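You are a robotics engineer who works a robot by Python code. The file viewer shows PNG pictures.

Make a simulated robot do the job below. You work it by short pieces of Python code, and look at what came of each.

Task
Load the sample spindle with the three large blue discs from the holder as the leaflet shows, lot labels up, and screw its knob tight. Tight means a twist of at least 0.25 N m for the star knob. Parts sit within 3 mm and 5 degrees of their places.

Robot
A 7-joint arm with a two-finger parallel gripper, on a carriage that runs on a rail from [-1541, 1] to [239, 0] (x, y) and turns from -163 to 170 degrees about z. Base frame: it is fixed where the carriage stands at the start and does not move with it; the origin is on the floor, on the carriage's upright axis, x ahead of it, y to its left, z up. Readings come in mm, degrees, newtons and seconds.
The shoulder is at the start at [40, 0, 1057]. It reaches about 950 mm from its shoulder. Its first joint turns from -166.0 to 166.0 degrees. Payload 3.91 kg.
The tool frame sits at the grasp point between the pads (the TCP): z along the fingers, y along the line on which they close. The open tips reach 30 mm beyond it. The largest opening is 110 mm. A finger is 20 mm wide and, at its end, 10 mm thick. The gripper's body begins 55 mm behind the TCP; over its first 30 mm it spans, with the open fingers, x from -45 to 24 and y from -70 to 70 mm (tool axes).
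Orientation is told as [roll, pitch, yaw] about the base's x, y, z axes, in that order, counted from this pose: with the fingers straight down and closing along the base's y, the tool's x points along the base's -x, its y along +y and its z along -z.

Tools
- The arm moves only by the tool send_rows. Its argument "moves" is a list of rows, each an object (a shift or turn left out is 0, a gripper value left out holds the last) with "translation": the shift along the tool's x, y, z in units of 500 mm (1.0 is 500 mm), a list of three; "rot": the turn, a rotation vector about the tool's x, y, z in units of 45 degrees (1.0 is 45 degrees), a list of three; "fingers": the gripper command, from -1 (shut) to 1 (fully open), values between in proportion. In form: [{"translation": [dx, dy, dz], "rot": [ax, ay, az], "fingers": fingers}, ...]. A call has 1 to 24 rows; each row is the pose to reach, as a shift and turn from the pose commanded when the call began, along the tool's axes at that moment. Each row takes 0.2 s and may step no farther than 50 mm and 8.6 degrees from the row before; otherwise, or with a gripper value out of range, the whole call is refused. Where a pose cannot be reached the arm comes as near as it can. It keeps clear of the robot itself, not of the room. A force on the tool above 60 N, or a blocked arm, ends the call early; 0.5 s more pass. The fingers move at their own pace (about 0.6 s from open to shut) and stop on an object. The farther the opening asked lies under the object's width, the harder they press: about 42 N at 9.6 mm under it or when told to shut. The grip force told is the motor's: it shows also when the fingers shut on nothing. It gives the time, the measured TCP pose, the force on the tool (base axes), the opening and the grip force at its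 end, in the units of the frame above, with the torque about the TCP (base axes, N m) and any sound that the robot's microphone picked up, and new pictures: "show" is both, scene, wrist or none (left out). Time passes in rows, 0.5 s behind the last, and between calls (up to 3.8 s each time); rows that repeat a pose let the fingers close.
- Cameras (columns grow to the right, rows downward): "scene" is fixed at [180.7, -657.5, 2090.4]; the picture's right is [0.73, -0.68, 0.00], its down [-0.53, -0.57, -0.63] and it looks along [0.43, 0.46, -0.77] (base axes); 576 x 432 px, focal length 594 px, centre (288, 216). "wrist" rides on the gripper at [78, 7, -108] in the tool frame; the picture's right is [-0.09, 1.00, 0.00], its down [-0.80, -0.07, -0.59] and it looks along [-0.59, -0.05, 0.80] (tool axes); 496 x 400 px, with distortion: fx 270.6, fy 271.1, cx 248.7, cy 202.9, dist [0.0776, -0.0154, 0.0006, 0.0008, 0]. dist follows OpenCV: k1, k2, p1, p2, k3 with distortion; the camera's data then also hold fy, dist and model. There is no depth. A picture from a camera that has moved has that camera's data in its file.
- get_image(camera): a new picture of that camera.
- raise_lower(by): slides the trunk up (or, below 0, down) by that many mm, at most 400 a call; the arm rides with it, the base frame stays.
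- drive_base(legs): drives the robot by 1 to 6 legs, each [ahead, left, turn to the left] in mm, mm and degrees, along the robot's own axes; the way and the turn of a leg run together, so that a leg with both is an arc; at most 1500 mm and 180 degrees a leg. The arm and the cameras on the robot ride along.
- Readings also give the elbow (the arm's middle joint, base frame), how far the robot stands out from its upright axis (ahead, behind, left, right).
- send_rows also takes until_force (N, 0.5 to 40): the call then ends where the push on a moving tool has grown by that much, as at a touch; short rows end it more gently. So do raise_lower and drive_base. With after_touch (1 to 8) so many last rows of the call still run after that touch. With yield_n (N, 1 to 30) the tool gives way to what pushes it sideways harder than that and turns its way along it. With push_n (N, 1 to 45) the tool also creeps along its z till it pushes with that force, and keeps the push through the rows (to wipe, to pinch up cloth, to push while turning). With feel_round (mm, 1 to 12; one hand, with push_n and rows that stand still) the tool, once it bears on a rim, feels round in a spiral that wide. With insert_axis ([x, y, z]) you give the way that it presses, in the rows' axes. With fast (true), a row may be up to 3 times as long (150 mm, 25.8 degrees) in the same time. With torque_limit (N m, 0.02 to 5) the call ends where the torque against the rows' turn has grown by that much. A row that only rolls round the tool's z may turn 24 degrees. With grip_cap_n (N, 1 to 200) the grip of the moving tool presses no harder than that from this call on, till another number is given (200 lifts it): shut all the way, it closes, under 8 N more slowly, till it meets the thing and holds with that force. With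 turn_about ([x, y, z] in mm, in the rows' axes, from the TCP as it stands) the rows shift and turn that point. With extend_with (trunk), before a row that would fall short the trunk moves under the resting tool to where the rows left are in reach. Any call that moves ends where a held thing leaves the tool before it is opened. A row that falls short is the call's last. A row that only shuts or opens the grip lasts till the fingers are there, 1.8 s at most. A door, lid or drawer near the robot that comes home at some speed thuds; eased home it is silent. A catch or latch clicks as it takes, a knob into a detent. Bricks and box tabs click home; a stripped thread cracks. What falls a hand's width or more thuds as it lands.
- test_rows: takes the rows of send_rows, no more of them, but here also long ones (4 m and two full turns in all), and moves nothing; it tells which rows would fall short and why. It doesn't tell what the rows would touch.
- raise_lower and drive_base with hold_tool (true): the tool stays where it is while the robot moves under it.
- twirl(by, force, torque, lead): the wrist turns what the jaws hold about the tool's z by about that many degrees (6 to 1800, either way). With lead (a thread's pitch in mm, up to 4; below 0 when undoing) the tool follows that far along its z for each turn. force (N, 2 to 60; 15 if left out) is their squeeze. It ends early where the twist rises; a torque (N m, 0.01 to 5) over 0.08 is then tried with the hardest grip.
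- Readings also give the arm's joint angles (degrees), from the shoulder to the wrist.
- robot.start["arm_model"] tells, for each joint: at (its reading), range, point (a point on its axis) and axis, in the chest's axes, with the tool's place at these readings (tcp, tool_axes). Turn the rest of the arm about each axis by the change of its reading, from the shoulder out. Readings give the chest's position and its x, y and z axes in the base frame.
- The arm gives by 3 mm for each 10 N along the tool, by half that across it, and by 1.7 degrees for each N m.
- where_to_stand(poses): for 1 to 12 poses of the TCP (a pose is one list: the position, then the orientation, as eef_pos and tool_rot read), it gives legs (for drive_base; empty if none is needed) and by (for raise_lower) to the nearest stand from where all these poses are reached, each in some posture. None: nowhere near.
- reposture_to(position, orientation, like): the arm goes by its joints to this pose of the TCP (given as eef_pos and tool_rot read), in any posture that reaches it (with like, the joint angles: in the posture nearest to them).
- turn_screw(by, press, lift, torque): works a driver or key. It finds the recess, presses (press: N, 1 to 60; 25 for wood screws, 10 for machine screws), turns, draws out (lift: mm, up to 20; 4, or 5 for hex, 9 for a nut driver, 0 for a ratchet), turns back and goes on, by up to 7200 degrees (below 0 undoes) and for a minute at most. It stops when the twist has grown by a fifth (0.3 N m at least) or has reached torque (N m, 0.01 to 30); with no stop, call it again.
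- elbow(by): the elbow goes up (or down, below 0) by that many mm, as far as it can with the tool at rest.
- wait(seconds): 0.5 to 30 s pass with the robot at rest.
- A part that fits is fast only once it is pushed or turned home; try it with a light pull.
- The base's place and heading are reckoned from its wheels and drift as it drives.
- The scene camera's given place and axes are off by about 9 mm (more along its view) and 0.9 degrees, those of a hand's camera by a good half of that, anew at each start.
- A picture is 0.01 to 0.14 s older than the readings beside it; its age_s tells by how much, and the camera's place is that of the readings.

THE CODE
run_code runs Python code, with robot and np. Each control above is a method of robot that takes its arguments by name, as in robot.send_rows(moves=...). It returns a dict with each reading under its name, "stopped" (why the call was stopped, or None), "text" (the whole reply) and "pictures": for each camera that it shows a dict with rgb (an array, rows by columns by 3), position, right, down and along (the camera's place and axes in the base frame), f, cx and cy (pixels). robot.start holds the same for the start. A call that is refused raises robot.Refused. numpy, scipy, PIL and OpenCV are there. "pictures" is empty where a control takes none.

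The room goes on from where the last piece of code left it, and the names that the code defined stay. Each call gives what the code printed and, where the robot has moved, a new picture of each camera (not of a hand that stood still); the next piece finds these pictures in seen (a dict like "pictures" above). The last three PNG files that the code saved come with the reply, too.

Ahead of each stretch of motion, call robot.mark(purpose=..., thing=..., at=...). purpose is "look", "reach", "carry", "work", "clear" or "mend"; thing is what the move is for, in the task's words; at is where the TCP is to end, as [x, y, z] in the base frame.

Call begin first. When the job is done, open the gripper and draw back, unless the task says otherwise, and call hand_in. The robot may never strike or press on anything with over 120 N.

Request:
begin()

```text
The code runs in /workdir/runs/start0.
clock: 0.0
eef_pos: [368.0, -269.9, 1170.6]
tool_rot: [0.0, 0.0, 0.0]
ft_force: [0.2, 0.1, -0.2]
moment: [0.03, -0.02, 0.0]
finger_gap: 109.8
grasp_force: 0.1
joint angles: [36.2, 4.6, -3.3, 100.6, 0.3, 74.8, -39.6]
elbow: [94.5, -41.6, 1433.9]
trunk travel left (down, up): [-502.0, 88.0]
robot x, y, heading: [-5.3, -0.9, -0.2]
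stands out: [449.0, 1752.0, 244.0, 340.0]
chest position: [-0.4, -0.4, 1058.1]
chest axes: [[1.0, 0.0, 0.0], [0.0, 1.0, 0.0], [0.0, 0.0, 1.0]]
at 0 s; pictures: scene, wrist
```

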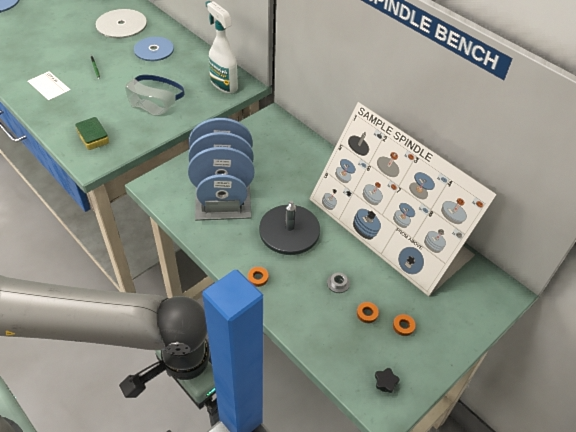

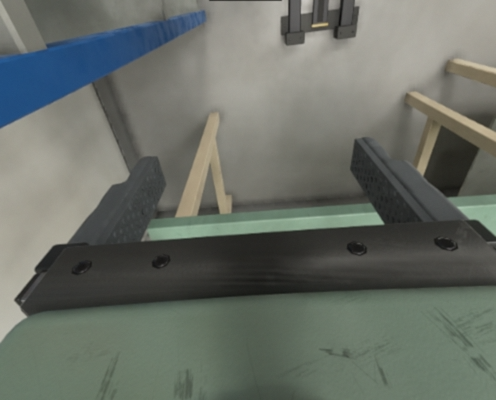

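```python
import numpy as np, cv2
from PIL import Image
s=robot.start
for k,v in s.items():
    if k!='pictures': print(k, v)
for c,p in s['pictures'].items():
    print(c,{k:v for k,v in p.items() if k!='rgb'})
im=s['pictures']['scene']['rgb']
Image.fromarray(im).resize((1728,1296),Image.LANCZOS).save('a.png')
Image.fromarray(im[90:305,300:505]).resize((1230,1290),Image.LANCZOS).save('b.png')
```

```text
stopped None
text clock: 0.0
eef_pos: [368.0, -269.9, 1170.6]
tool_rot: [0.0, 0.0, 0.0]
ft_force: [0.2, 0.1, -0.2]
moment: [0.03, -0.02, 0.0]
finger_gap: 109.8
grasp_force: 0.1
joint angles: [36.2, 4.6, -3.3, 100.6, 0.3, 74.8, -39.6]
elbow: [94.5, -41.6, 1433.9]
trunk travel left (down, up): [-502.0, 88.0]
robot x, y, heading: [-5.3, -0.9, -0.2]
stands out: [449.0, 1752.0, 244.0, 340.0]
chest position: [-0.4, -0.4, 1058.1]
chest axes: [[1.0, 0.0, 0.0], [0.0, 1.0, 0.0], [0.0, 0.0, 1.0]]
clock 0.0
eef_pos [368.0, -269.9, 1170.6]
tool_rot [0.0, 0.0, 0.0]
ft_force [0.2, 0.1, -0.2]
moment [0.03, -0.02, 0.0]
finger_gap 109.8
grasp_force 0.1
joint angles [36.2, 4.6, -3.3, 100.6, 0.3, 74.8, -39.6]
elbow [94.5, -41.6, 1433.9]
trunk travel left (down, up) [-502.0, 88.0]
robot x, y, heading [-5.3, -0.9, -0.2]
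stands out [449.0, 1752.0, 244.0, 340.0]
chest position [-0.4, -0.4, 1058.1]
chest axes [[1.0, 0.0, 0.0], [0.0, 1.0, 0.0], [0.0, 0.0, 1.0]]
arm_model {'at': [36.25, 4.62, -3.33, 100.61, 0.28, 74.77, -39.64], 'range': [[-164.0, 164.0], [-84.0, 118.0], [-147.0, 147.0], [2.0, 147.0], [-164.0, 164.0], [-115.0, 115.0], [-172.0, 172.0]], 'point': [[40.0, 0.0, -160.0], [40.0, 0.0, 0.0], [47.4, -5.4, 113.6], [93.7, -42.1, 375.7], [187.1, -119.2, 381.9], [369.0, -270.0, 317.7], [369.0, -270.0, 247.7]], 'axis': [[0.0, 0.0, -1.0], [0.5913, 0.8065, 0.0], [0.065, -0.0477, 0.9967], [0.637, 0.7708, -0.0047], [0.743, -0.6156, -0.2626], [0.638, 0.77, 0.0], [0.0, 0.0, -1.0]], 'slides': [False, False, False, False, False, False, False], 'tcp': [369.0, -269.9, 112.7], 'tool_axes': [[-1.0, 0.0001, 0.0], [0.0001, 1.0, 0.0], [0.0, 0.0, -1.0]]}
scene {'position': array([ 180.7, -657.5, 2090.4]), 'right': array([ 0.7321, -0.6812,  0.    ]), 'down': array([-0.5269, -0.5663, -0.6337]), 'along': array([ 0.4317,  0.4639, -0.7736]), 'f': 593.5, 'cx': 288.0, 'cy': 216.0, 'age_s': 0.106}
wrist {'position': array([ 291.2, -261.4, 1279.5]), 'right': array([ 0.0877,  0.9961, -0.0016]), 'down': array([ 0.801 , -0.0696,  0.5947]), 'along': array([ 0.5923, -0.0534, -0.804 ]), 'f': 270.6, 'cx': 248.7, 'cy': 202.9, 'fy': 271.1, 'dist': array([ 0.0776, -0.0154,  0.0006,  0.0008,  0.    ]), 'model': 'radial', 'age_s': 0.024}
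at 0 s; pictures: a.png, b.png
```

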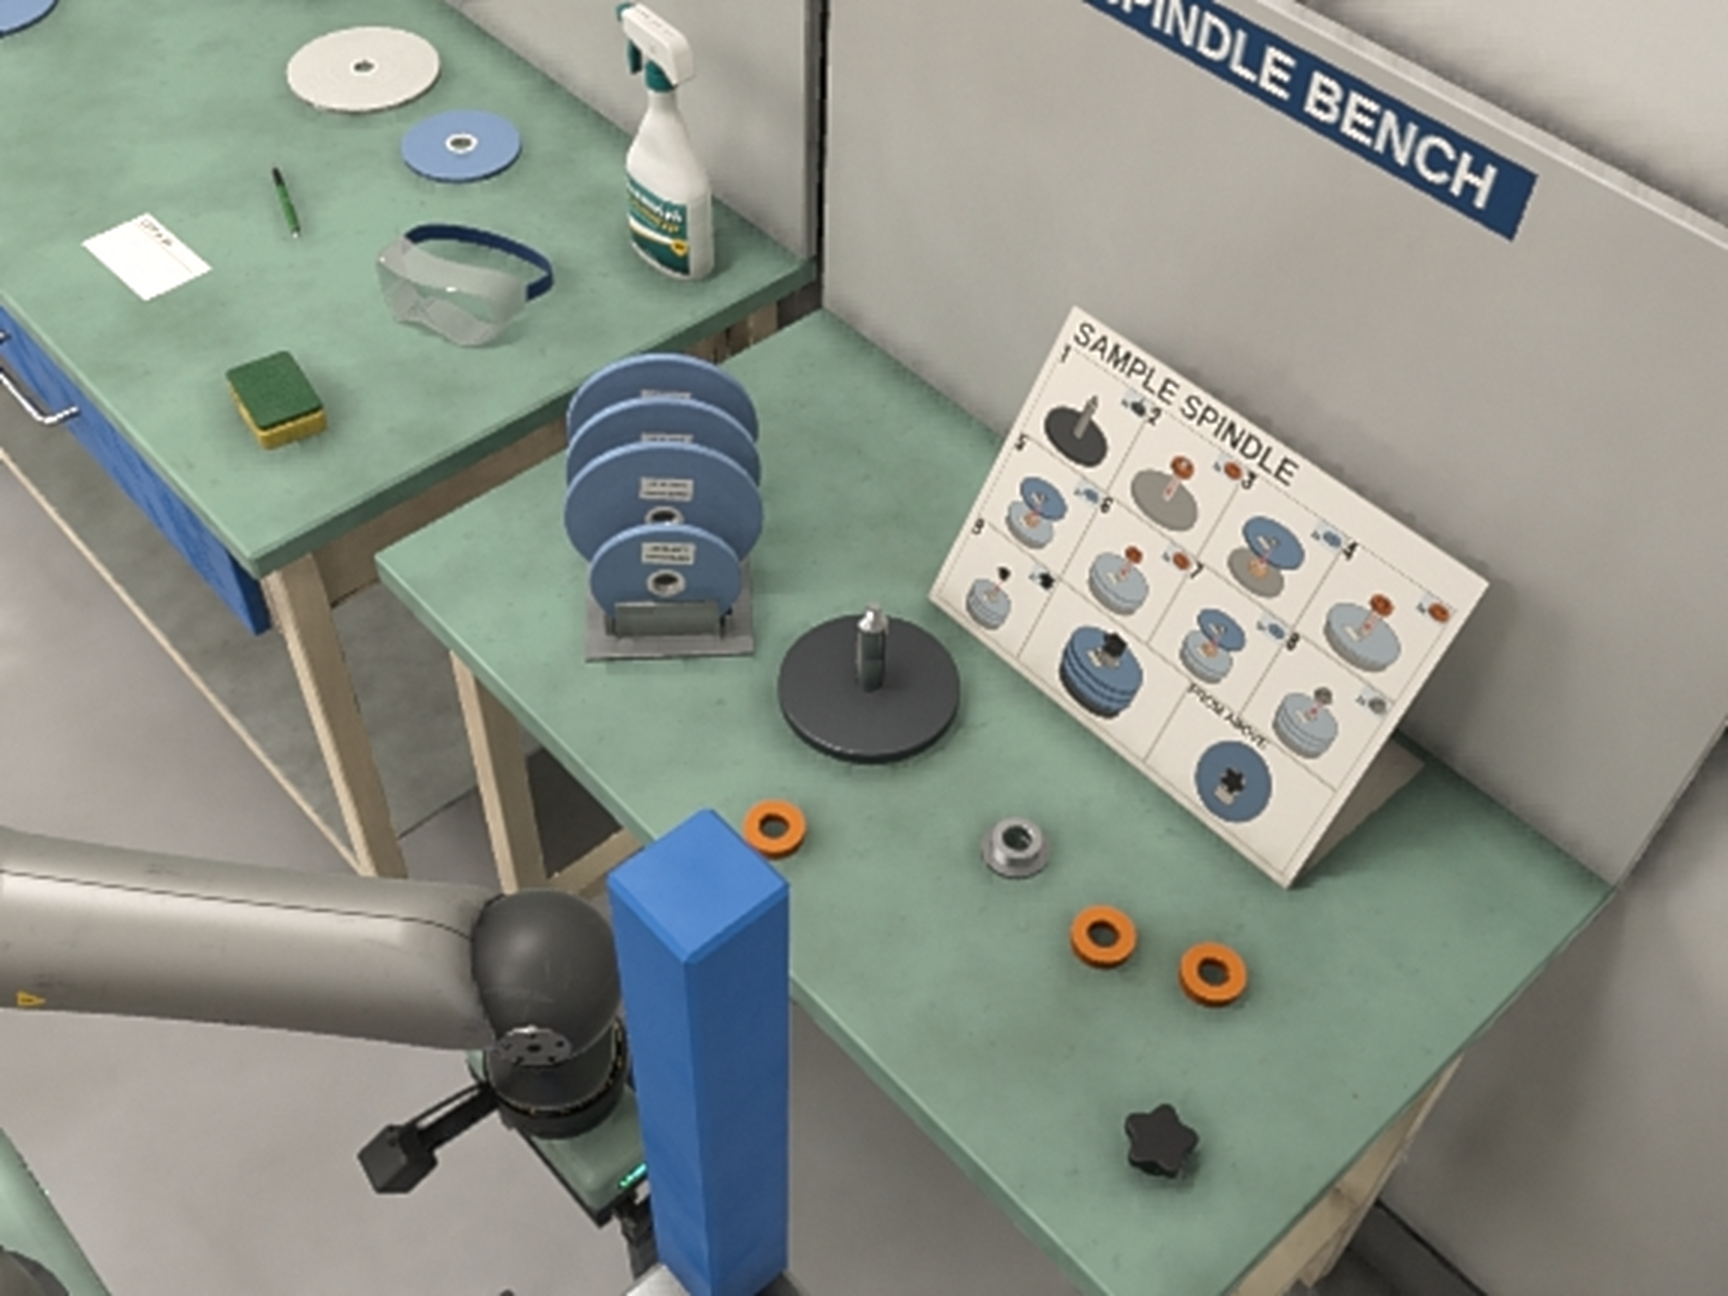

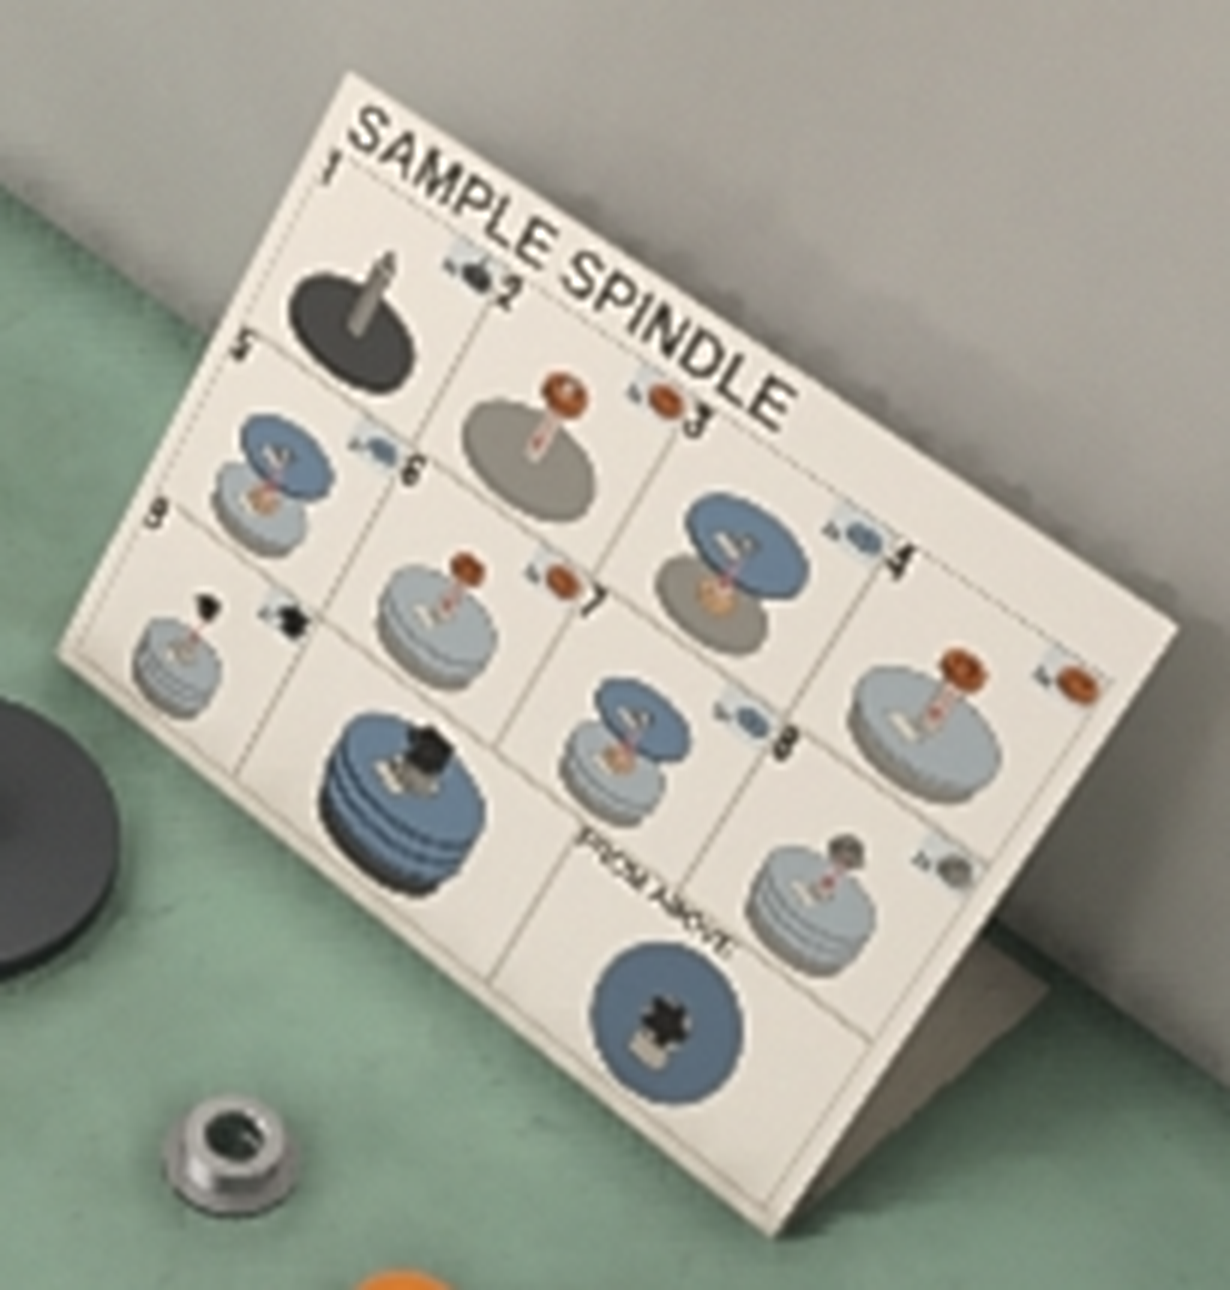

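```python
from scipy.spatial.transform import Rotation as Rot
def avg(cam,n=8):
    ps=[robot.get_image(camera=cam) for _ in range(n)]
    ps=[p['pictures'][cam] if 'pictures' in p else p for p in ps]
    p=dict(ps[-1]); p['rgb']=np.mean([q['rgb'].astype(float) for q in ps],0).round().astype(np.uint8)
    return p
r=robot.get_image(camera='scene'); print(r.keys(), r.get('text'))
S0=avg('scene',10); W0=avg('wrist',4)
def ray(p,u,v):
    if 'dist' in p:
        K=np.array([[p['f'],0,p['cx']],[0,p['fy'],p['cy']],[0,0,1]])
        x,y=cv2.undistortPoints(np.array([[[u,v]]],float),K,np.array(p['dist']))[0,0]
    else: x,y=(u-p['cx'])/p['f'],(v-p['cy'])/p['f']
    d=p['along']+x*p['right']+y*p['down']
    return d/np.linalg.norm(d)
def onz(p,u,v,z):
    d=ray(p,u,v); return p['position']+d*(z-p['position'][2])/d[2]
def proj(p,X):
    X=np.atleast_2d(X)-p['position']
    x=X@p['right']/(X@p['along']); y=X@p['down']/(X@p['along'])
    if 'dist' in p:
        k1,k2,p1,p2,k3=p['dist']; r2=x*x+y*y; k=1+k1*r2+k2*r2**2+k3*r2**3
        x,y=x*k+2*p1*x*y+p2*(r2+2*x*x), y*k+p1*(r2+2*y*y)+2*p2*x*y
    return np.c_[p['cx']+p['f']*x,p['cy']+p.get('fy',p['f'])*y]
def crop(p,x0,y0,x1,y1,sc,name,pts=None,grid=10):
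    im=cv2.resize(p['rgb'][y0:y1,x0:x1],None,fx=sc,fy=sc,interpolation=cv2.INTER_CUBIC).copy()
    if grid:
        for x in range((x0//grid+1)*grid,x1,grid):
            X=int((x-x0+.5)*sc); cv2.line(im,(X,0),(X,8),(255,255,0),1); cv2.putText(im,str(x),(X-12,20),0,0.38,(255,255,0),1)
        for y in range((y0//grid+1)*grid,y1,grid):
            Y=int((y-y0+.5)*sc); cv2.line(im,(0,Y),(8,Y),(255,255,0),1); cv2.putText(im,str(y),(10,Y+4),0,0.38,(255,255,0),1)
    if pts is not None:
        for u,v in pts:
            if abs(u)<5000 and abs(v)<5000: cv2.circle(im,(int((u-x0+.5)*sc),int((v-y0+.5)*sc)),1,(255,0,0),-1)
    Image.fromarray(im).save(name)
crop(S0,175,105,330,295,7,'a.png')
crop(S0,315,260,430,405,8,'b.png')
crop(W0,0,0,496,400,3,'c.png',grid=20)
for z in (750,800,850,900,950):
    print(z,[onz(S0,*uv,z).round()[:2] for uv in [(126,185),(370,425),(275,103),(536,296)]], [onz(W0,*uv,z).round()[:2] for uv in [(160,228),(370,212),(490,204)]])
print(robot.get_image(camera='scene')['text'])
```

```text
dict_keys(['stopped', 'text', 'taken', 'pictures']) taken
750 [array([650., 572.]), array([ 648., -428.]), array([1240.,  547.]), array([1221., -497.])] [array([ 742., -533.]), array([735.,  -2.]), array([733., 261.])]
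800 [array([633., 526.]), array([ 630., -437.]), array([1200.,  502.]), array([1182., -503.])] [array([ 699., -507.]), array([693., -27.]), array([691., 212.])]
850 [array([615., 481.]), array([ 613., -445.]), array([1161.,  457.]), array([1143., -509.])] [array([ 657., -481.]), array([651., -51.]), array([649., 162.])]
900 [array([598., 435.]), array([ 595., -454.]), array([1121.,  412.]), array([1104., -515.])] [array([ 614., -456.]), array([609., -76.]), array([608., 113.])]
950 [array([580., 389.]), array([ 578., -463.]), array([1082.,  367.]), array([1066., -521.])] [array([ 572., -430.]), array([ 567., -100.]), array([566.,  64.])]
taken
at 0 s; pictures: a.png, b.png, c.png
```

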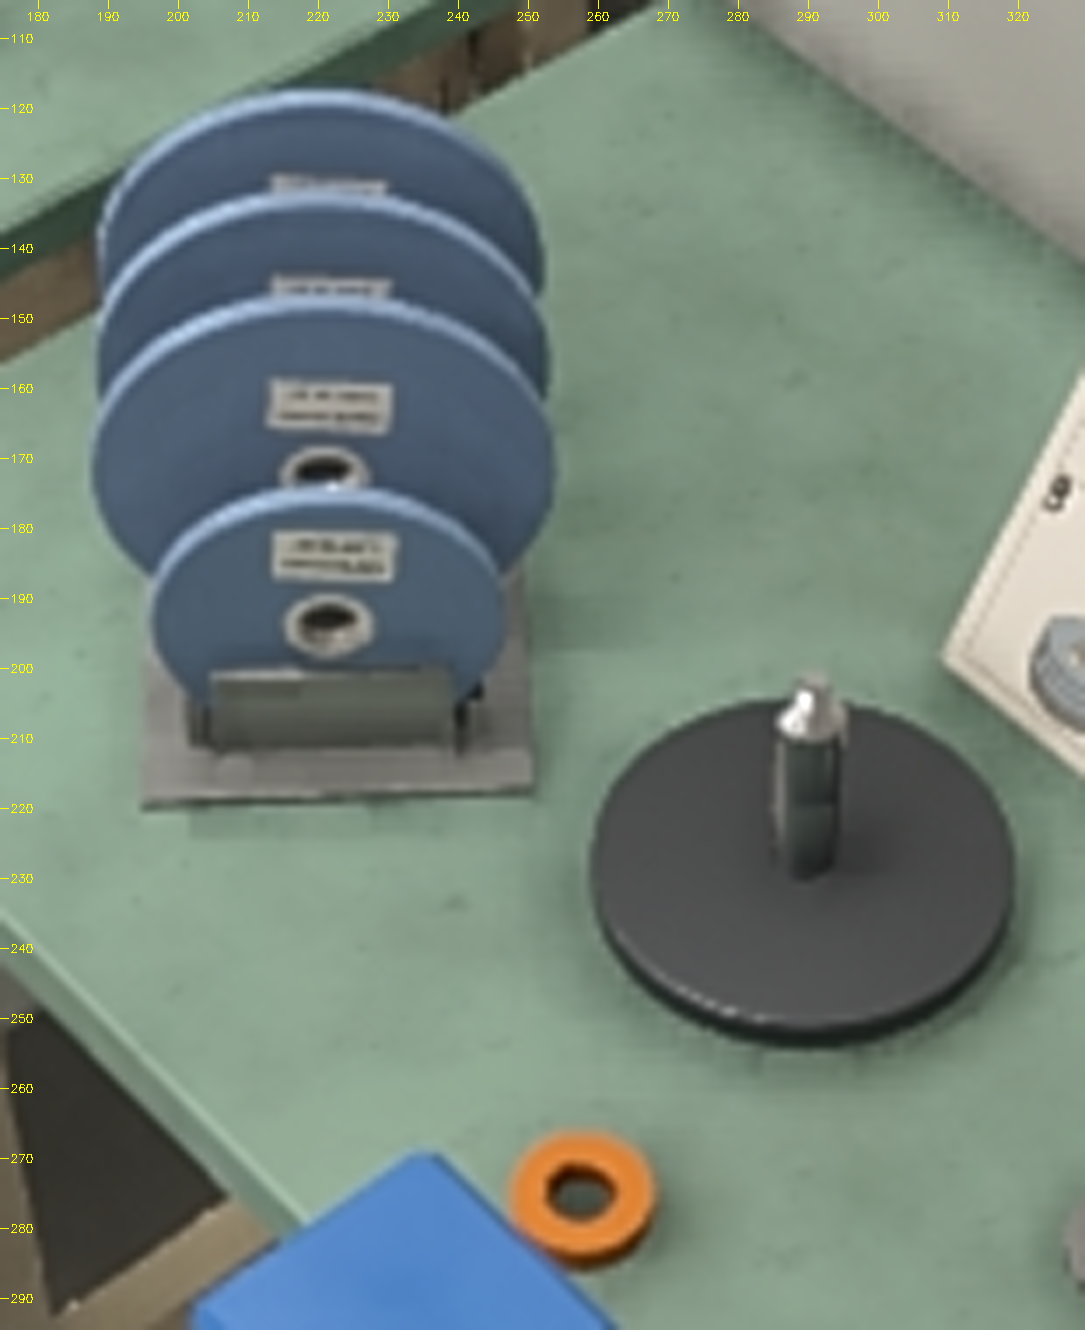

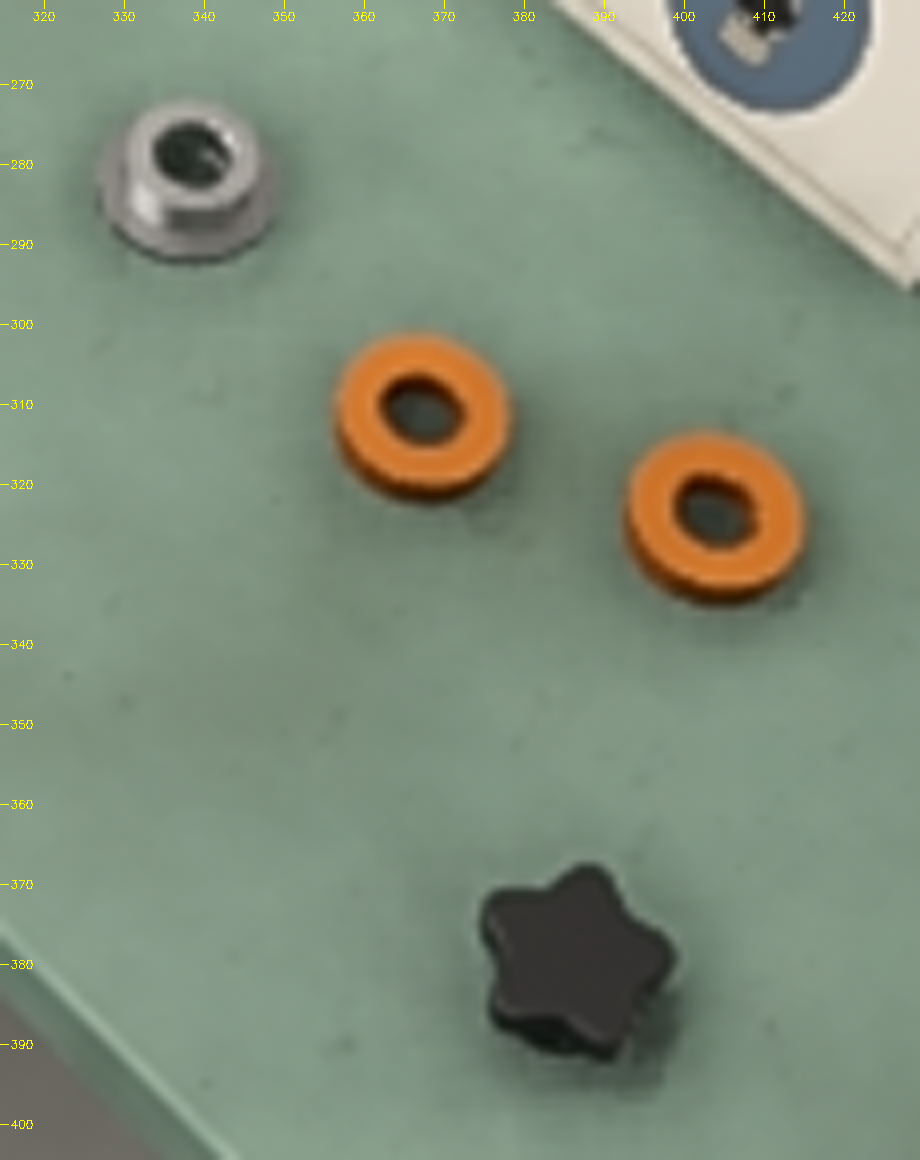

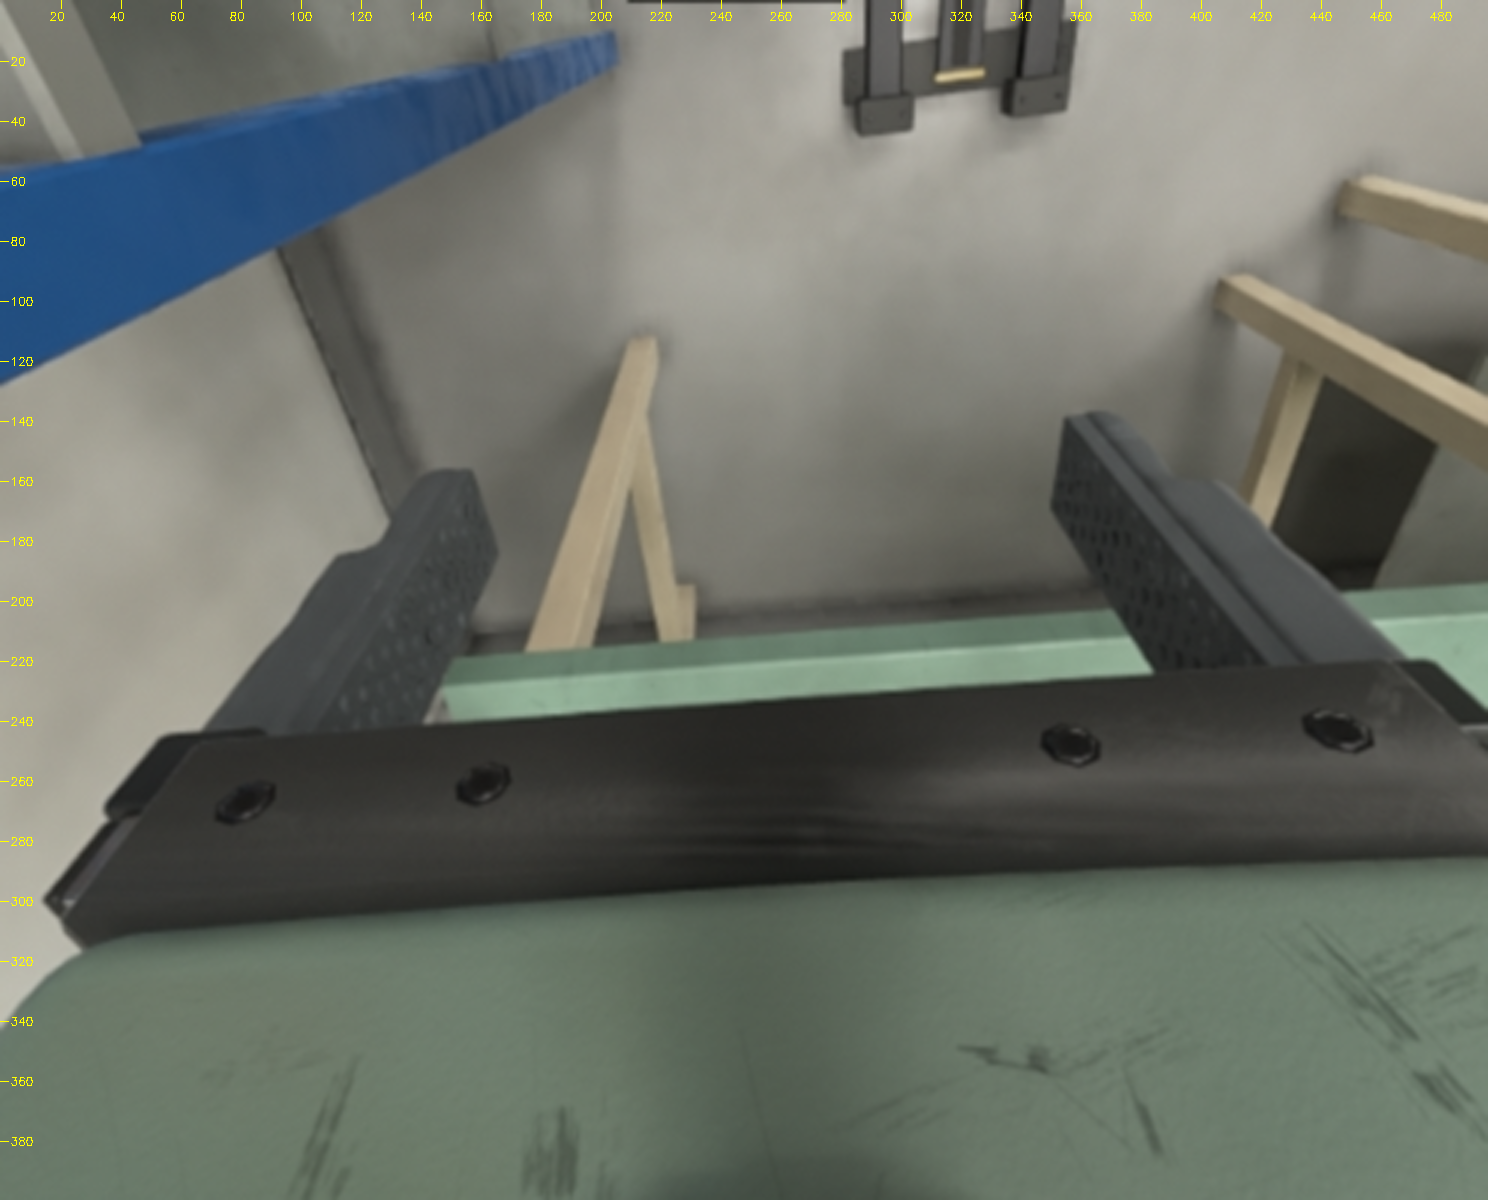

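```python
ZT=920
for n,uv,h in [('base top',(289.3,228),12),('sp1',(257.6,275),10),('sp2',(367.3,310.7),10),('sp3',(403.8,323.3),10),('collar',(338.5,278.7),20),('knob',(386,379),30),
   ('holder FL',(195,219.3),5),('holder FR',(250.5,217.5),5),('leaf BL',(309.3,199),0),('leaf BR',(428.7,296),0),('tFL',(126,185),0),('tBL',(275,103),0),('tBR',(536,296),0),('baseL',(259,229),12),('baseR',(319.5,229),12),('sp2L',(356.5,311),10),('sp2R',(378.3,311),10)]:
    print(n,onz(S0,*uv,ZT+h).round(1))
print('post floor',onz(W0,205,20,0),onz(W0,204,10,0))
for z in (1300,1400,1450,1500,1550,1600):
    print(z,[onz(S0,*uv,z).round()[:2] for uv in [(203,293),(235.5,269),(262.5,293),(229.5,320)]])
print([ (ray(W0,*uv)).round(3) for uv in [(0,128),(100,78),(0,62),(0,55),(100,35)]])
# heights of vertical things
def vert(p,uv,xy):
    d=ray(p,*uv); t=np.dot(np.array(xy)-p['position'][:2],d[:2])/np.dot(d[:2],d[:2]); return p['position']+t*d
b=onz(S0,289.3,227.3,ZT+12)
print('spindle tip',vert(S0,(290.8,202),b[:2]), vert(S0,(290.5,207.5),b[:2]))
```

```text
base top [803.3   6.8 932. ]
sp1 [654.8 -43.7 930. ]
sp2 [ 771.6 -282.7  930. ]
sp3 [ 806.9 -358.8  930. ]
collar [ 780.6 -183.8  940. ]
knob [ 671.5 -421.8  950. ]
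holder FL [651.7 193.5 925. ]
holder FR [758.2 102.5 925. ]
leaf BL [913.6  48.5 920. ]
leaf BR [ 908.6 -349.5  920. ]
tFL [590.7 416.4 920. ]
tBL [1105.6  394.1  920. ]
tBR [1088.9 -517.3  920. ]
baseL [746.1  55.6 932. ]
baseR [855.9 -46.5 932. ]
sp2L [ 753.4 -266.8  930. ]
sp2R [ 789.1 -300.   930. ]
post floor [ 349.2749757  -437.51317326    0.        ] [ 319.39542008 -435.43526052    0.        ]
1300 [array([ 419., -207.]), array([ 485., -207.]), array([ 487., -270.]), array([ 419., -272.])]
1400 [array([ 389., -264.]), array([ 447., -264.]), array([ 448., -319.]), array([ 389., -321.])]
1450 [array([ 374., -292.]), array([ 427., -292.]), array([ 429., -343.]), array([ 374., -345.])]
1500 [array([ 359., -321.]), array([ 408., -321.]), array([ 410., -368.]), array([ 359., -369.])]
1550 [array([ 344., -349.]), array([ 389., -349.]), array([ 390., -392.]), array([ 344., -394.])]
1600 [array([ 329., -378.]), array([ 370., -378.]), array([ 371., -417.]), array([ 329., -418.])]
[array([ 0.225, -0.669, -0.708]), array([ 0.154, -0.454, -0.878]), array([ 0.087, -0.626, -0.775]), array([ 0.073, -0.621, -0.781]), array([ 0.054, -0.421, -0.905])]
spindle tip [ 807.23038095    6.07179526 1028.43272332] [ 806.76551478    6.51334902 1008.30679967]
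at 0 s; pictures: none, as the robot has not moved
```

```python
from scipy.optimize import least_squares
from scipy.spatial.transform import Slerp
np.set_printoptions(suppress=True,precision=2,linewidth=160)
R0=np.diag([-1.,1,-1])
def RM(rpy): return Rot.from_euler('xyz',rpy,degrees=True).as_matrix()@R0
def RPY(R): return Rot.from_matrix(R@R0.T).as_euler('xyz',degrees=True)
AM=robot.start['arm_model']
def fk(q,chest=np.zeros(3),allp=False):
    R=np.eye(3); t=np.zeros(3); pts=[]
    for i in range(7):
        a=np.array(AM['axis'][i]); a/=np.linalg.norm(a); p=np.array(AM['point'][i])
        pts.append(R@p+t+chest)
        Ri=Rot.from_rotvec(a*np.radians(q[i]-AM['at'][i])).as_matrix()
        t=t+R@(p-Ri@p); R=R@Ri
    P=R@np.array(AM['tcp'])+t+chest; RR=R@np.array(AM['tool_axes']).T
    return (P,RR,np.array(pts)) if allp else (P,RR)
LO,HI=np.array(AM['range']).T
def ik(P,R,q0,chest,w=0.02):
    def f(q):
        p,r=fk(q,chest); return np.r_[p-P,300*Rot.from_matrix(r@R.T).as_rotvec(),w*(q-q0)]
    s=least_squares(f,np.clip(q0,LO+1e-3,HI-1e-3),bounds=(LO,HI)); return s.x,np.linalg.norm(s.fun[:6])
for cx in (170,200,235):
    ch=np.array([cx,0,1058.])
    print(cx)
    for n,P,rpy,q0 in [('sp1',(655,-44,952),(0,0,0),[0,30,0,90,0,60,0]),('sp3',(807,-359,952),(0,0,-20),[30,50,0,50,0,60,0]),('sp3up',(807,-359,1050),(0,0,-20),[30,50,0,50,0,60,0]),('spindle',(803,7,1080),(0,0,0),[0,30,0,90,0,60,0]),
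       ('disc3',(830,290,1090),(0,0,-40),[-25,30,0,70,0,60,0]),('disc3up',(830,290,1190),(0,0,-40),[-25,30,0,70,0,60,0]),
       ('placeA',(725,7,1000),(-90,0,90),[0,30,0,130,0,-70,-90]),('placeB',(725,7,1000),(90,0,-90),[0,30,0,130,0,-70,90])]:
        q,e=ik(np.array(P,float),RM(rpy),np.array(q0,float),ch); print('  ',n,q.round(),round(e,1), RM(rpy)[:,1].round(1),RM(rpy)[:,2].round(1))
print(robot.where_to_stand(poses=[[655,-44,952,0,0,0],[807,-359,952,0,0,-20],[807,-359,1050,0,0,-20],[830,290,1190,0,0,-40],[725,7,1000,-90,0,90]])['text'])
# disc geometry from scene
FL,FR=onz(S0,195,219.3,925),onz(S0,250.5,217.5,925); t=(FR-FL)/np.linalg.norm(FR-FL); nb=np.array([-t[1],t[0],0]); print(t,nb,(FL+FR)/2)
for d in (30,40,50,80,90,100):
    o=(FL+FR)/2+nb*d
    def onp(uv):
        r=ray(S0,*uv); return S0['position']+r*np.dot(o-S0['position'],nb)/np.dot(r,nb)
    print(d,[onp(uv).round() for uv in ([(221.5,193.7),(196,194),(247,193),(221.5,176)] if d<60 else [(221,172.8),(187.7,172),(254,172),(221,148.5)])])
```

```text
170
   sp1 [  5.  22.  -1. 116.   1.  42.  -6.] 0.0 [0. 1. 0.] [ 0.  0. -1.]
   sp3 [ 32.  58.   2.  50.  -2.  73. -10.] 0.0 [0.3 0.9 0. ] [ 0.  0. -1.]
   sp3up [ 31.  56.   1.  38.  -1.  86. -11.] 0.0 [0.3 0.9 0. ] [ 0.  0. -1.]
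   spindle [-1. 33.  0. 74. -0. 73.  1.] 0.0 [0. 1. 0.] [ 0.  0. -1.]
   disc3 [-28.  53.  -9.  38.   7.  90.  63.] 0.0 [0.6 0.8 0. ] [ 0.  0. -1.]
   disc3up [-25.  58.  -1.  12.   1. 109.  65.] 16.1 [0.6 0.8 0. ] [ 0.  0. -1.]
   placeA [ -1.  33.   1. 142.   1. -85. -90.] 0.0 [-0.  0. -1.] [ 1. -0. -0.]
   placeB [ -1.  33.   1. 142.   1. -85.  90.] 0.0 [0. 0. 1.] [ 1.  0. -0.]
200
   sp1 [  5.  18.  -1. 121.   1.  40.  -7.] 0.0 [0. 1. 0.] [ 0.  0. -1.]
   sp3 [ 33.  52.   2.  60.  -2.  67. -11.] 0.0 [0.3 0.9 0. ] [ 0.  0. -1.]
   sp3up [ 33.  49.   2.  52.  -1.  80. -12.] 0.0 [0.3 0.9 0. ] [ 0.  0. -1.]
   spindle [-1. 28.  0. 82. -0. 70.  1.] 0.0 [0. 1. 0.] [ 0.  0. -1.]
   disc3 [-31.  45. -11.  52.   8.  83.  62.] 0.0 [0.6 0.8 0. ] [ 0.  0. -1.]
   disc3up [-28.  51.  -7.  25.   5. 104.  65.] 0.1 [0.6 0.8 0. ] [ 0.  0. -1.]
   placeA [ -1.  32.   1. 147.   1. -89. -90.] 0.0 [-0.  0. -1.] [ 1. -0. -0.]
   placeB [ -1.  32.   1. 147.   1. -89.  90.] 0.0 [0. 0. 1.] [ 1.  0. -0.]
235
   sp1 [  5.  14.  -2. 128.   1.  38.  -7.] 0.0 [0. 1. 0.] [ 0.  0. -1.]
   sp3 [ 35.  47.   2.  70.  -2.  63. -13.] 0.0 [0.3 0.9 0. ] [ 0.  0. -1.]
   sp3up [ 35.  42.   2.  63.  -1.  75. -13.] 0.0 [0.3 0.9 0. ] [ 0.  0. -1.]
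   spindle [-1. 23.  0. 91. -0. 67.  1.] 0.0 [0. 1. 0.] [ 0.  0. -1.]
   disc3 [-34.  39. -12.  63.   8.  78.  63.] 0.0 [0.6 0.8 0. ] [ 0.  0. -1.]
   disc3up [-32.  40. -10.  46.   6.  95.  65.] 0.0 [0.6 0.8 0. ] [ 0.  0. -1.]
   placeA [-16.  36. -15. 147.   4. -92. -81.] 31.1 [-0.  0. -1.] [ 1. -0. -0.]
   placeB [-16.  36. -15. 147.   4. -92.  99.] 31.0 [0. 0. 1.] [ 1.  0. -0.]
legs: None
by: None
[ 0.76 -0.65  0.  ] [0.65 0.76 0.  ] [704.91 148.   925.  ]
30 [array([725., 170., 985.]), array([677., 211., 987.]), array([773., 129., 985.]), array([ 729.,  166., 1049.])]
40 [array([731., 178., 974.]), array([682., 220., 976.]), array([779., 137., 974.]), array([ 735.,  175., 1039.])]
50 [array([736., 187., 963.]), array([688., 229., 965.]), array([785., 145., 962.]), array([ 741.,  183., 1028.])]
80 [array([ 757.,  209., 1008.]), array([ 695.,  262., 1014.]), array([ 820.,  155., 1007.]), array([ 763.,  204., 1092.])]
90 [array([763., 217., 997.]), array([ 700.,  271., 1004.]), array([826., 163., 997.]), array([ 768.,  212., 1082.])]
100 [array([768., 225., 987.]), array([705., 280., 994.]), array([832., 171., 986.]), array([ 774.,  220., 1073.])]
at 0 s; pictures: scene, wrist
```

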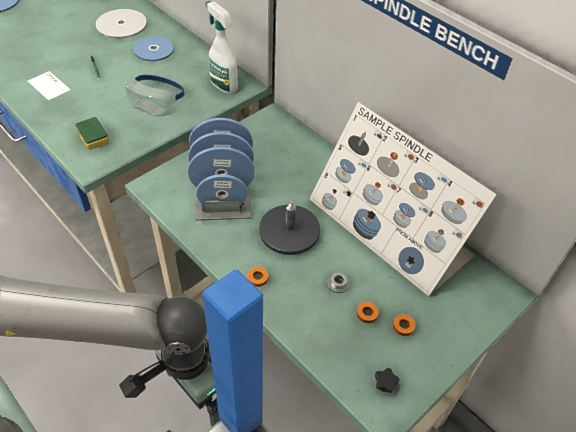

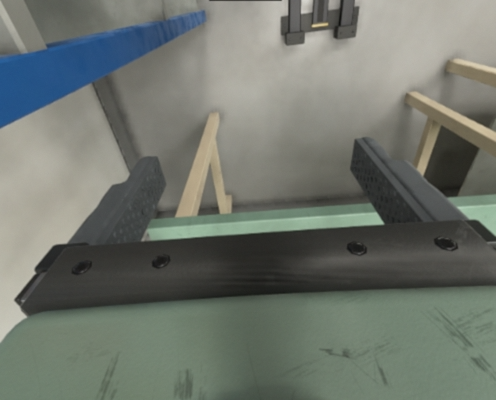

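```python
robot.mark(purpose="reach",thing="first orange spacer",at=[553,-270,1171])
r=robot.drive_base(legs=[[185,0,0]]); print(r['text'])
LAST=r
W1=avg('wrist',6); S1=avg('scene',6)
crop(W1,0,0,496,260,3,'a.png',grid=20)
print(W1['position'])
```

```text
clock: 1.7
eef_pos: [553.9, -269.8, 1168.9]
tool_rot: [0.0, 0.0, -0.1]
ft_force: [-0.1, 0.5, 1.0]
moment: [0.03, 0.01, -0.01]
finger_gap: 109.8
grasp_force: 0.0
joint angles: [36.2, 4.6, -3.3, 100.6, 0.3, 74.8, -39.6]
elbow: [277.7, -44.2, 1431.5]
trunk travel left (down, up): [-502.0, 88.0]
robot x, y, heading: [180.3, -0.8, -0.1]
stands out: [424.0, 1937.0, 243.0, 340.0]
chest position: [183.9, 0.1, 1056.1]
chest axes: [[1.0, -0.0019, -0.0002], [0.0019, 1.0, 0.0], [0.0002, 0.0, 1.0]]
[ 476.1 -263.4 1280. ]
at 2 s; pictures: scene, wrist, a.png
```

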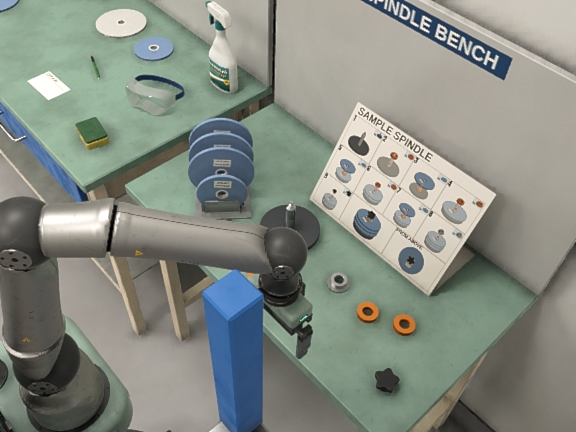

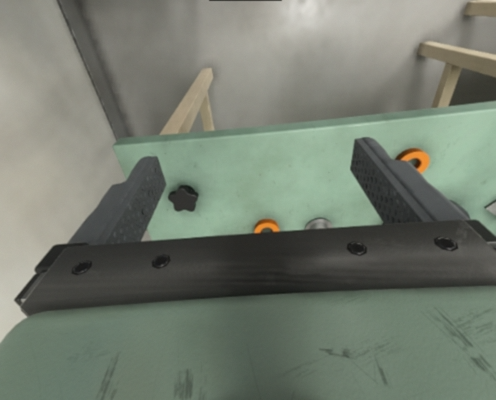

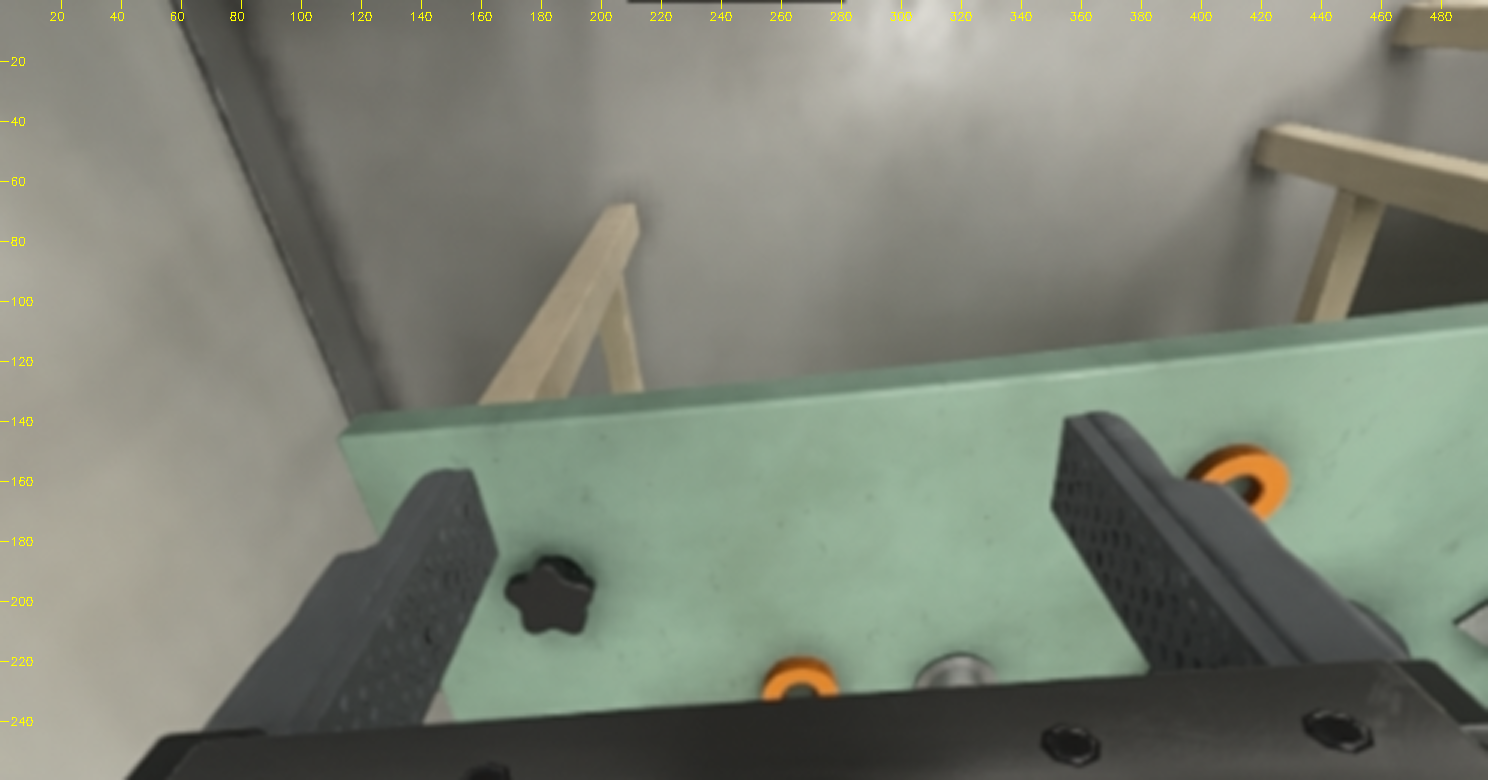

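```python
def tri(obs):
    A=np.zeros((3,3)); b=np.zeros(3)
    for p,uv in obs:
        d=ray(p,*uv); M=np.eye(3)-np.outer(d,d); A+=M; b+=M@p['position']
    X=np.linalg.solve(A,b); return X,[ (proj(p,X)[0]-uv).round(1) for p,uv in obs]
print('knob',tri([(S0,(386.3,379.5)),(W1,(183.5,200))]))
print('sp1',tri([(S0,(257.6,275)),(W1,(413.5,163.5))]))
print('sp2',tri([(S0,(367.3,310.7)),(W1,(266.5,231))]))
print('holderFL',tri([(S0,(195,219.3)),(W1,(485,207))]))
def toolray(u,v):
    return R0.T@ray(W0,u,v)
c=np.array([78,7,-108.])
for n,uv,y in [('L tip near',(156.5,156.5),-55),('L tip far',(165.5,183),-55),('R tip near',(354.5,139),55),('R tip far',(350,168),55),('L step',(112,185),-75),('L tipouter',(143,156.5),-65),('R tipouter',(368,137),65)]:
    d=toolray(*uv); print(n,c+d*(y-c[1])/d[1], c+d*(10-c[0])/d[0])

CMD=[np.array([553.5,-269.9,1170.3]),RM([0,0,-0.1])]
GRIP=[110.]
def g2f(g): return float(np.clip(g/55.-1,-1,1))
def torows(poses):
    P0,Rr=CMD; rows=[]
    for P,R,g in poses:
        row={'translation':(Rr.T@(np.array(P)-P0)/500).tolist(),'rot':(Rot.from_matrix(Rr.T@R).as_rotvec(degrees=True)/45).tolist()}
        if g is not None: row['fingers']=g2f(g)
        rows.append(row)
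    return rows
def short(r):
    return {k:r.get(k) for k in ['stopped','clock','eef_pos','tool_rot','ft_force','moment','finger_gap','grasp_force','joint angles','chest position']}
LOG=[]
def send(poses,quiet=False,**kw):
    global LAST
    r=robot.send_rows(moves=torows(poses),**kw); LAST=r
    CMD[0],CMD[1]=np.array(poses[-1][0],float),poses[-1][1]
    for p in poses:
        if p[2] is not None: GRIP[0]=p[2]
    e=np.array(r['eef_pos'])-CMD[0]; ea=Rot.from_matrix(RM(r['tool_rot'])@CMD[1].T).as_rotvec(degrees=True)
    LOG.append((CMD[0].copy(),CMD[1].copy(),r))
    skip=('trunk','robot x','stands','chest axes','elbow')
    print(' | '.join(l for l in r['text'].split('\n') if not l.startswith(skip)))
    print('   cmd',CMD[0],'err',e,ea,'stopped:',r['stopped'])
    if r['stopped'] or np.linalg.norm(e)>6:
        CMD[0],CMD[1]=np.array(r['eef_pos']),RM(r['tool_rot']); print('   CMD reset to reading')
    return r
def path(wps,v=42,w=7.8,blend=40,ease=(2,3),g0=None):
    """wps: [(P,R,gap or None)], rounded corners, eased ends; gap is interpolated along the way"""
    Ps=[CMD[0]]+[np.array(a[0],float) for a in wps]; Rs=[CMD[1]]+[a[1] for a in wps]
    Gs=[GRIP[0] if g0 is None else g0]
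    for a in wps: Gs.append(Gs[-1] if a[2] is None else a[2])
    T=[0]
    for i in range(len(wps)):
        T.append(T[-1]+max(np.linalg.norm(Ps[i+1]-Ps[i])/v,np.degrees(Rot.from_matrix(Rs[i].T@Rs[i+1]).magnitude())/w,1e-3))
    T=np.array(T); sl=Slerp(T,Rot.from_matrix(np.array(Rs))); Ps=np.array(Ps)
    a,b=ease
    N=max(int(np.ceil(T[-1]+a/2+b/2)),2)
    sp=np.array([min(1,(i+1)/(a+1),(N-i)/(b+1)) for i in range(N)]); ts=np.cumsum(sp)/sp.sum()*T[-1]
    out=[]
    for t in ts:
        t=min(t,T[-1]); h=min(blend/v,t,T[-1]-t); tt=np.clip(np.linspace(t-h,t+h,11),0,T[-1])
        P=np.array([np.interp(tt,T,Ps[:,k]).mean() for k in range(3)])
        out.append((P,sl(tt).mean().as_matrix(),float(np.interp(t,T,Gs)) if any(x[2] is not None for x in wps) else None))
    return out
def show(poses):
    pp,pr=CMD
    for P,R,g in poses:
        print(P.round(),RPY(R).round(),g,round(np.linalg.norm(P-pp),1),round(np.degrees(Rot.from_matrix(pr.T@R).magnitude()),1)); pp,pr=P,R
ps=path([((648,-60,1120),RM([0,0,0]),90)]); show(ps)
print(robot.test_rows(moves=torows(ps)))
```

```text
knob (array([ 712.2 , -403.55,  904.22]), [array([ 3.1, -9.7]), array([ -6.2, -11.4])])
sp1 (array([ 599.66, -126.15, 1070.31]), [array([3.5, 1.9]), array([11.3, -2.7])])
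sp2 (array([ 782.47, -271.07,  930.13]), [array([-0.6, -6.2]), array([-6. , -5.6])])
holderFL (array([ 579.83,  -50.99, 1150.79]), [array([32.2, 17.6]), array([190.5, -21.1])])
L tip near [  7.93 -55.    40.42] [ 10.   -53.17  36.04]
L tip far [-11.17 -55.    40.93] [ 10.   -40.28   5.57]
R tip near [16.99 55.   22.72] [10.   60.5  37.69]
R tip far [ 0.51 55.   22.48] [10.   49.12  6.51]
L step [  3.08 -75.    19.  ] [ 10.   -67.42   7.27]
L tipouter [  6.52 -65.    44.76] [ 10.   -61.5   37.33]
R tipouter [13.42 65.   31.28] [10.   68.07 38.66]
[ 558. -259. 1168.] [ 0.  0. -0.] 108.97435897435898 12.1 0.0
[ 568. -238. 1163.] [ 0.  0. -0.] 106.92307692307692 24.2 0.0
[ 583. -205. 1155.] [ 0.  0. -0.] 103.84615384615384 36.2 0.0
[ 597. -173. 1147.] [ 0.  0. -0.] 100.76923076923077 36.2 0.0
[ 612. -141. 1139.] [ 0.  0. -0.] 97.6923076923077 36.2 0.0
[ 626. -108. 1132.] [ 0.  0. -0.] 94.61538461538461 36.2 0.0
[ 637.  -84. 1126.] [ 0.  0. -0.] 92.3076923076923 27.2 0.0
[ 644.  -68. 1122.] [ 0.  0. -0.] 90.76923076923077 18.1 0.0
[ 648.  -60. 1120.] [0. 0. 0.] 90.0 9.1 0.0
{'stopped': None, 'text': 'every row is in reach', 'every row is in reach': '', 'pictures': {}}
at 2 s; pictures: scene, wrist
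```

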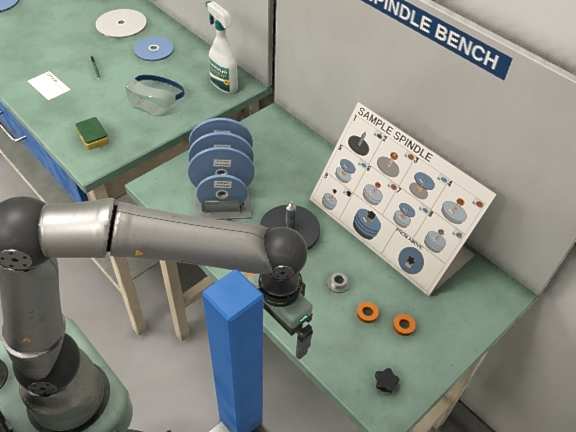

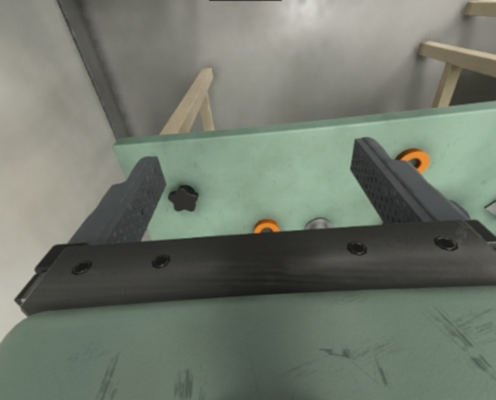

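```python
for z in (900,930,960): print(z,onz(W1,413.5,163.5,z),onz(W1,266.5,231,z),onz(W1,183.5,200,z+20),onz(W1,485,207,z-5), onz(W1,250,133.5,z-10), onz(W0,250,221.5,z-10))
robot.mark(purpose="reach",thing="first orange spacer",at=[665,-50,952])
ps=path([((660,-62,1125),RM([0,0,0]),90)])
r=send(ps)
W2=avg('wrist',6); S2=avg('scene',4); W2['cmd']=(CMD[0].copy(),CMD[1].copy()); W1['cmd']=(np.array([553.5,-269.9,1170.3]),RM([0,0,-0.1]))
crop(W2,0,0,496,260,3,'a.png',grid=20); print(W2['position'])
```

```text
900 [703.13 -29.9  900.  ] [ 823.69 -261.41  900.  ] [ 725.02 -393.12  920.  ] [803.6  110.84 895.  ] [ 634.08 -275.96  890.  ] [ 621.72 -288.65  890.  ]
930 [685.21 -48.33 930.  ] [ 796.25 -261.57  930.  ] [ 704.28 -382.31  950.  ] [778.08  81.68 925.  ] [ 621.93 -274.99  920.  ] [ 596.26 -286.55  920.  ]
960 [667.29 -66.77 960.  ] [ 768.81 -261.72  960.  ] [ 683.53 -371.5   980.  ] [752.56  52.52 955.  ] [ 609.78 -274.03  950.  ] [ 570.8  -284.45  950.  ]
clock: 4.3 | eef_pos: [658.3, -62.3, 1123.1] | tool_rot: [-0.3, 0.1, -0.2] | ft_force: [-0.5, -0.9, 0.0] | moment: [0.0, 0.0, -0.02] | finger_gap: 89.0 | grasp_force: 0.1 | joint angles: [17.0, 8.0, 10.0, 104.1, -1.8, 68.1, -6.3] | joints allow a turn about the tool's z of: [180.0, -170.0] | chest position: [184.4, 0.1, 1056.1]
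   cmd [ 660.  -62. 1125.] err [-1.7 -0.3 -1.9] [-0.3  0.1 -0.2] stopped: None
[ 581.2  -54.4 1233.2]
at 4 s; pictures: scene, wrist, a.png
```

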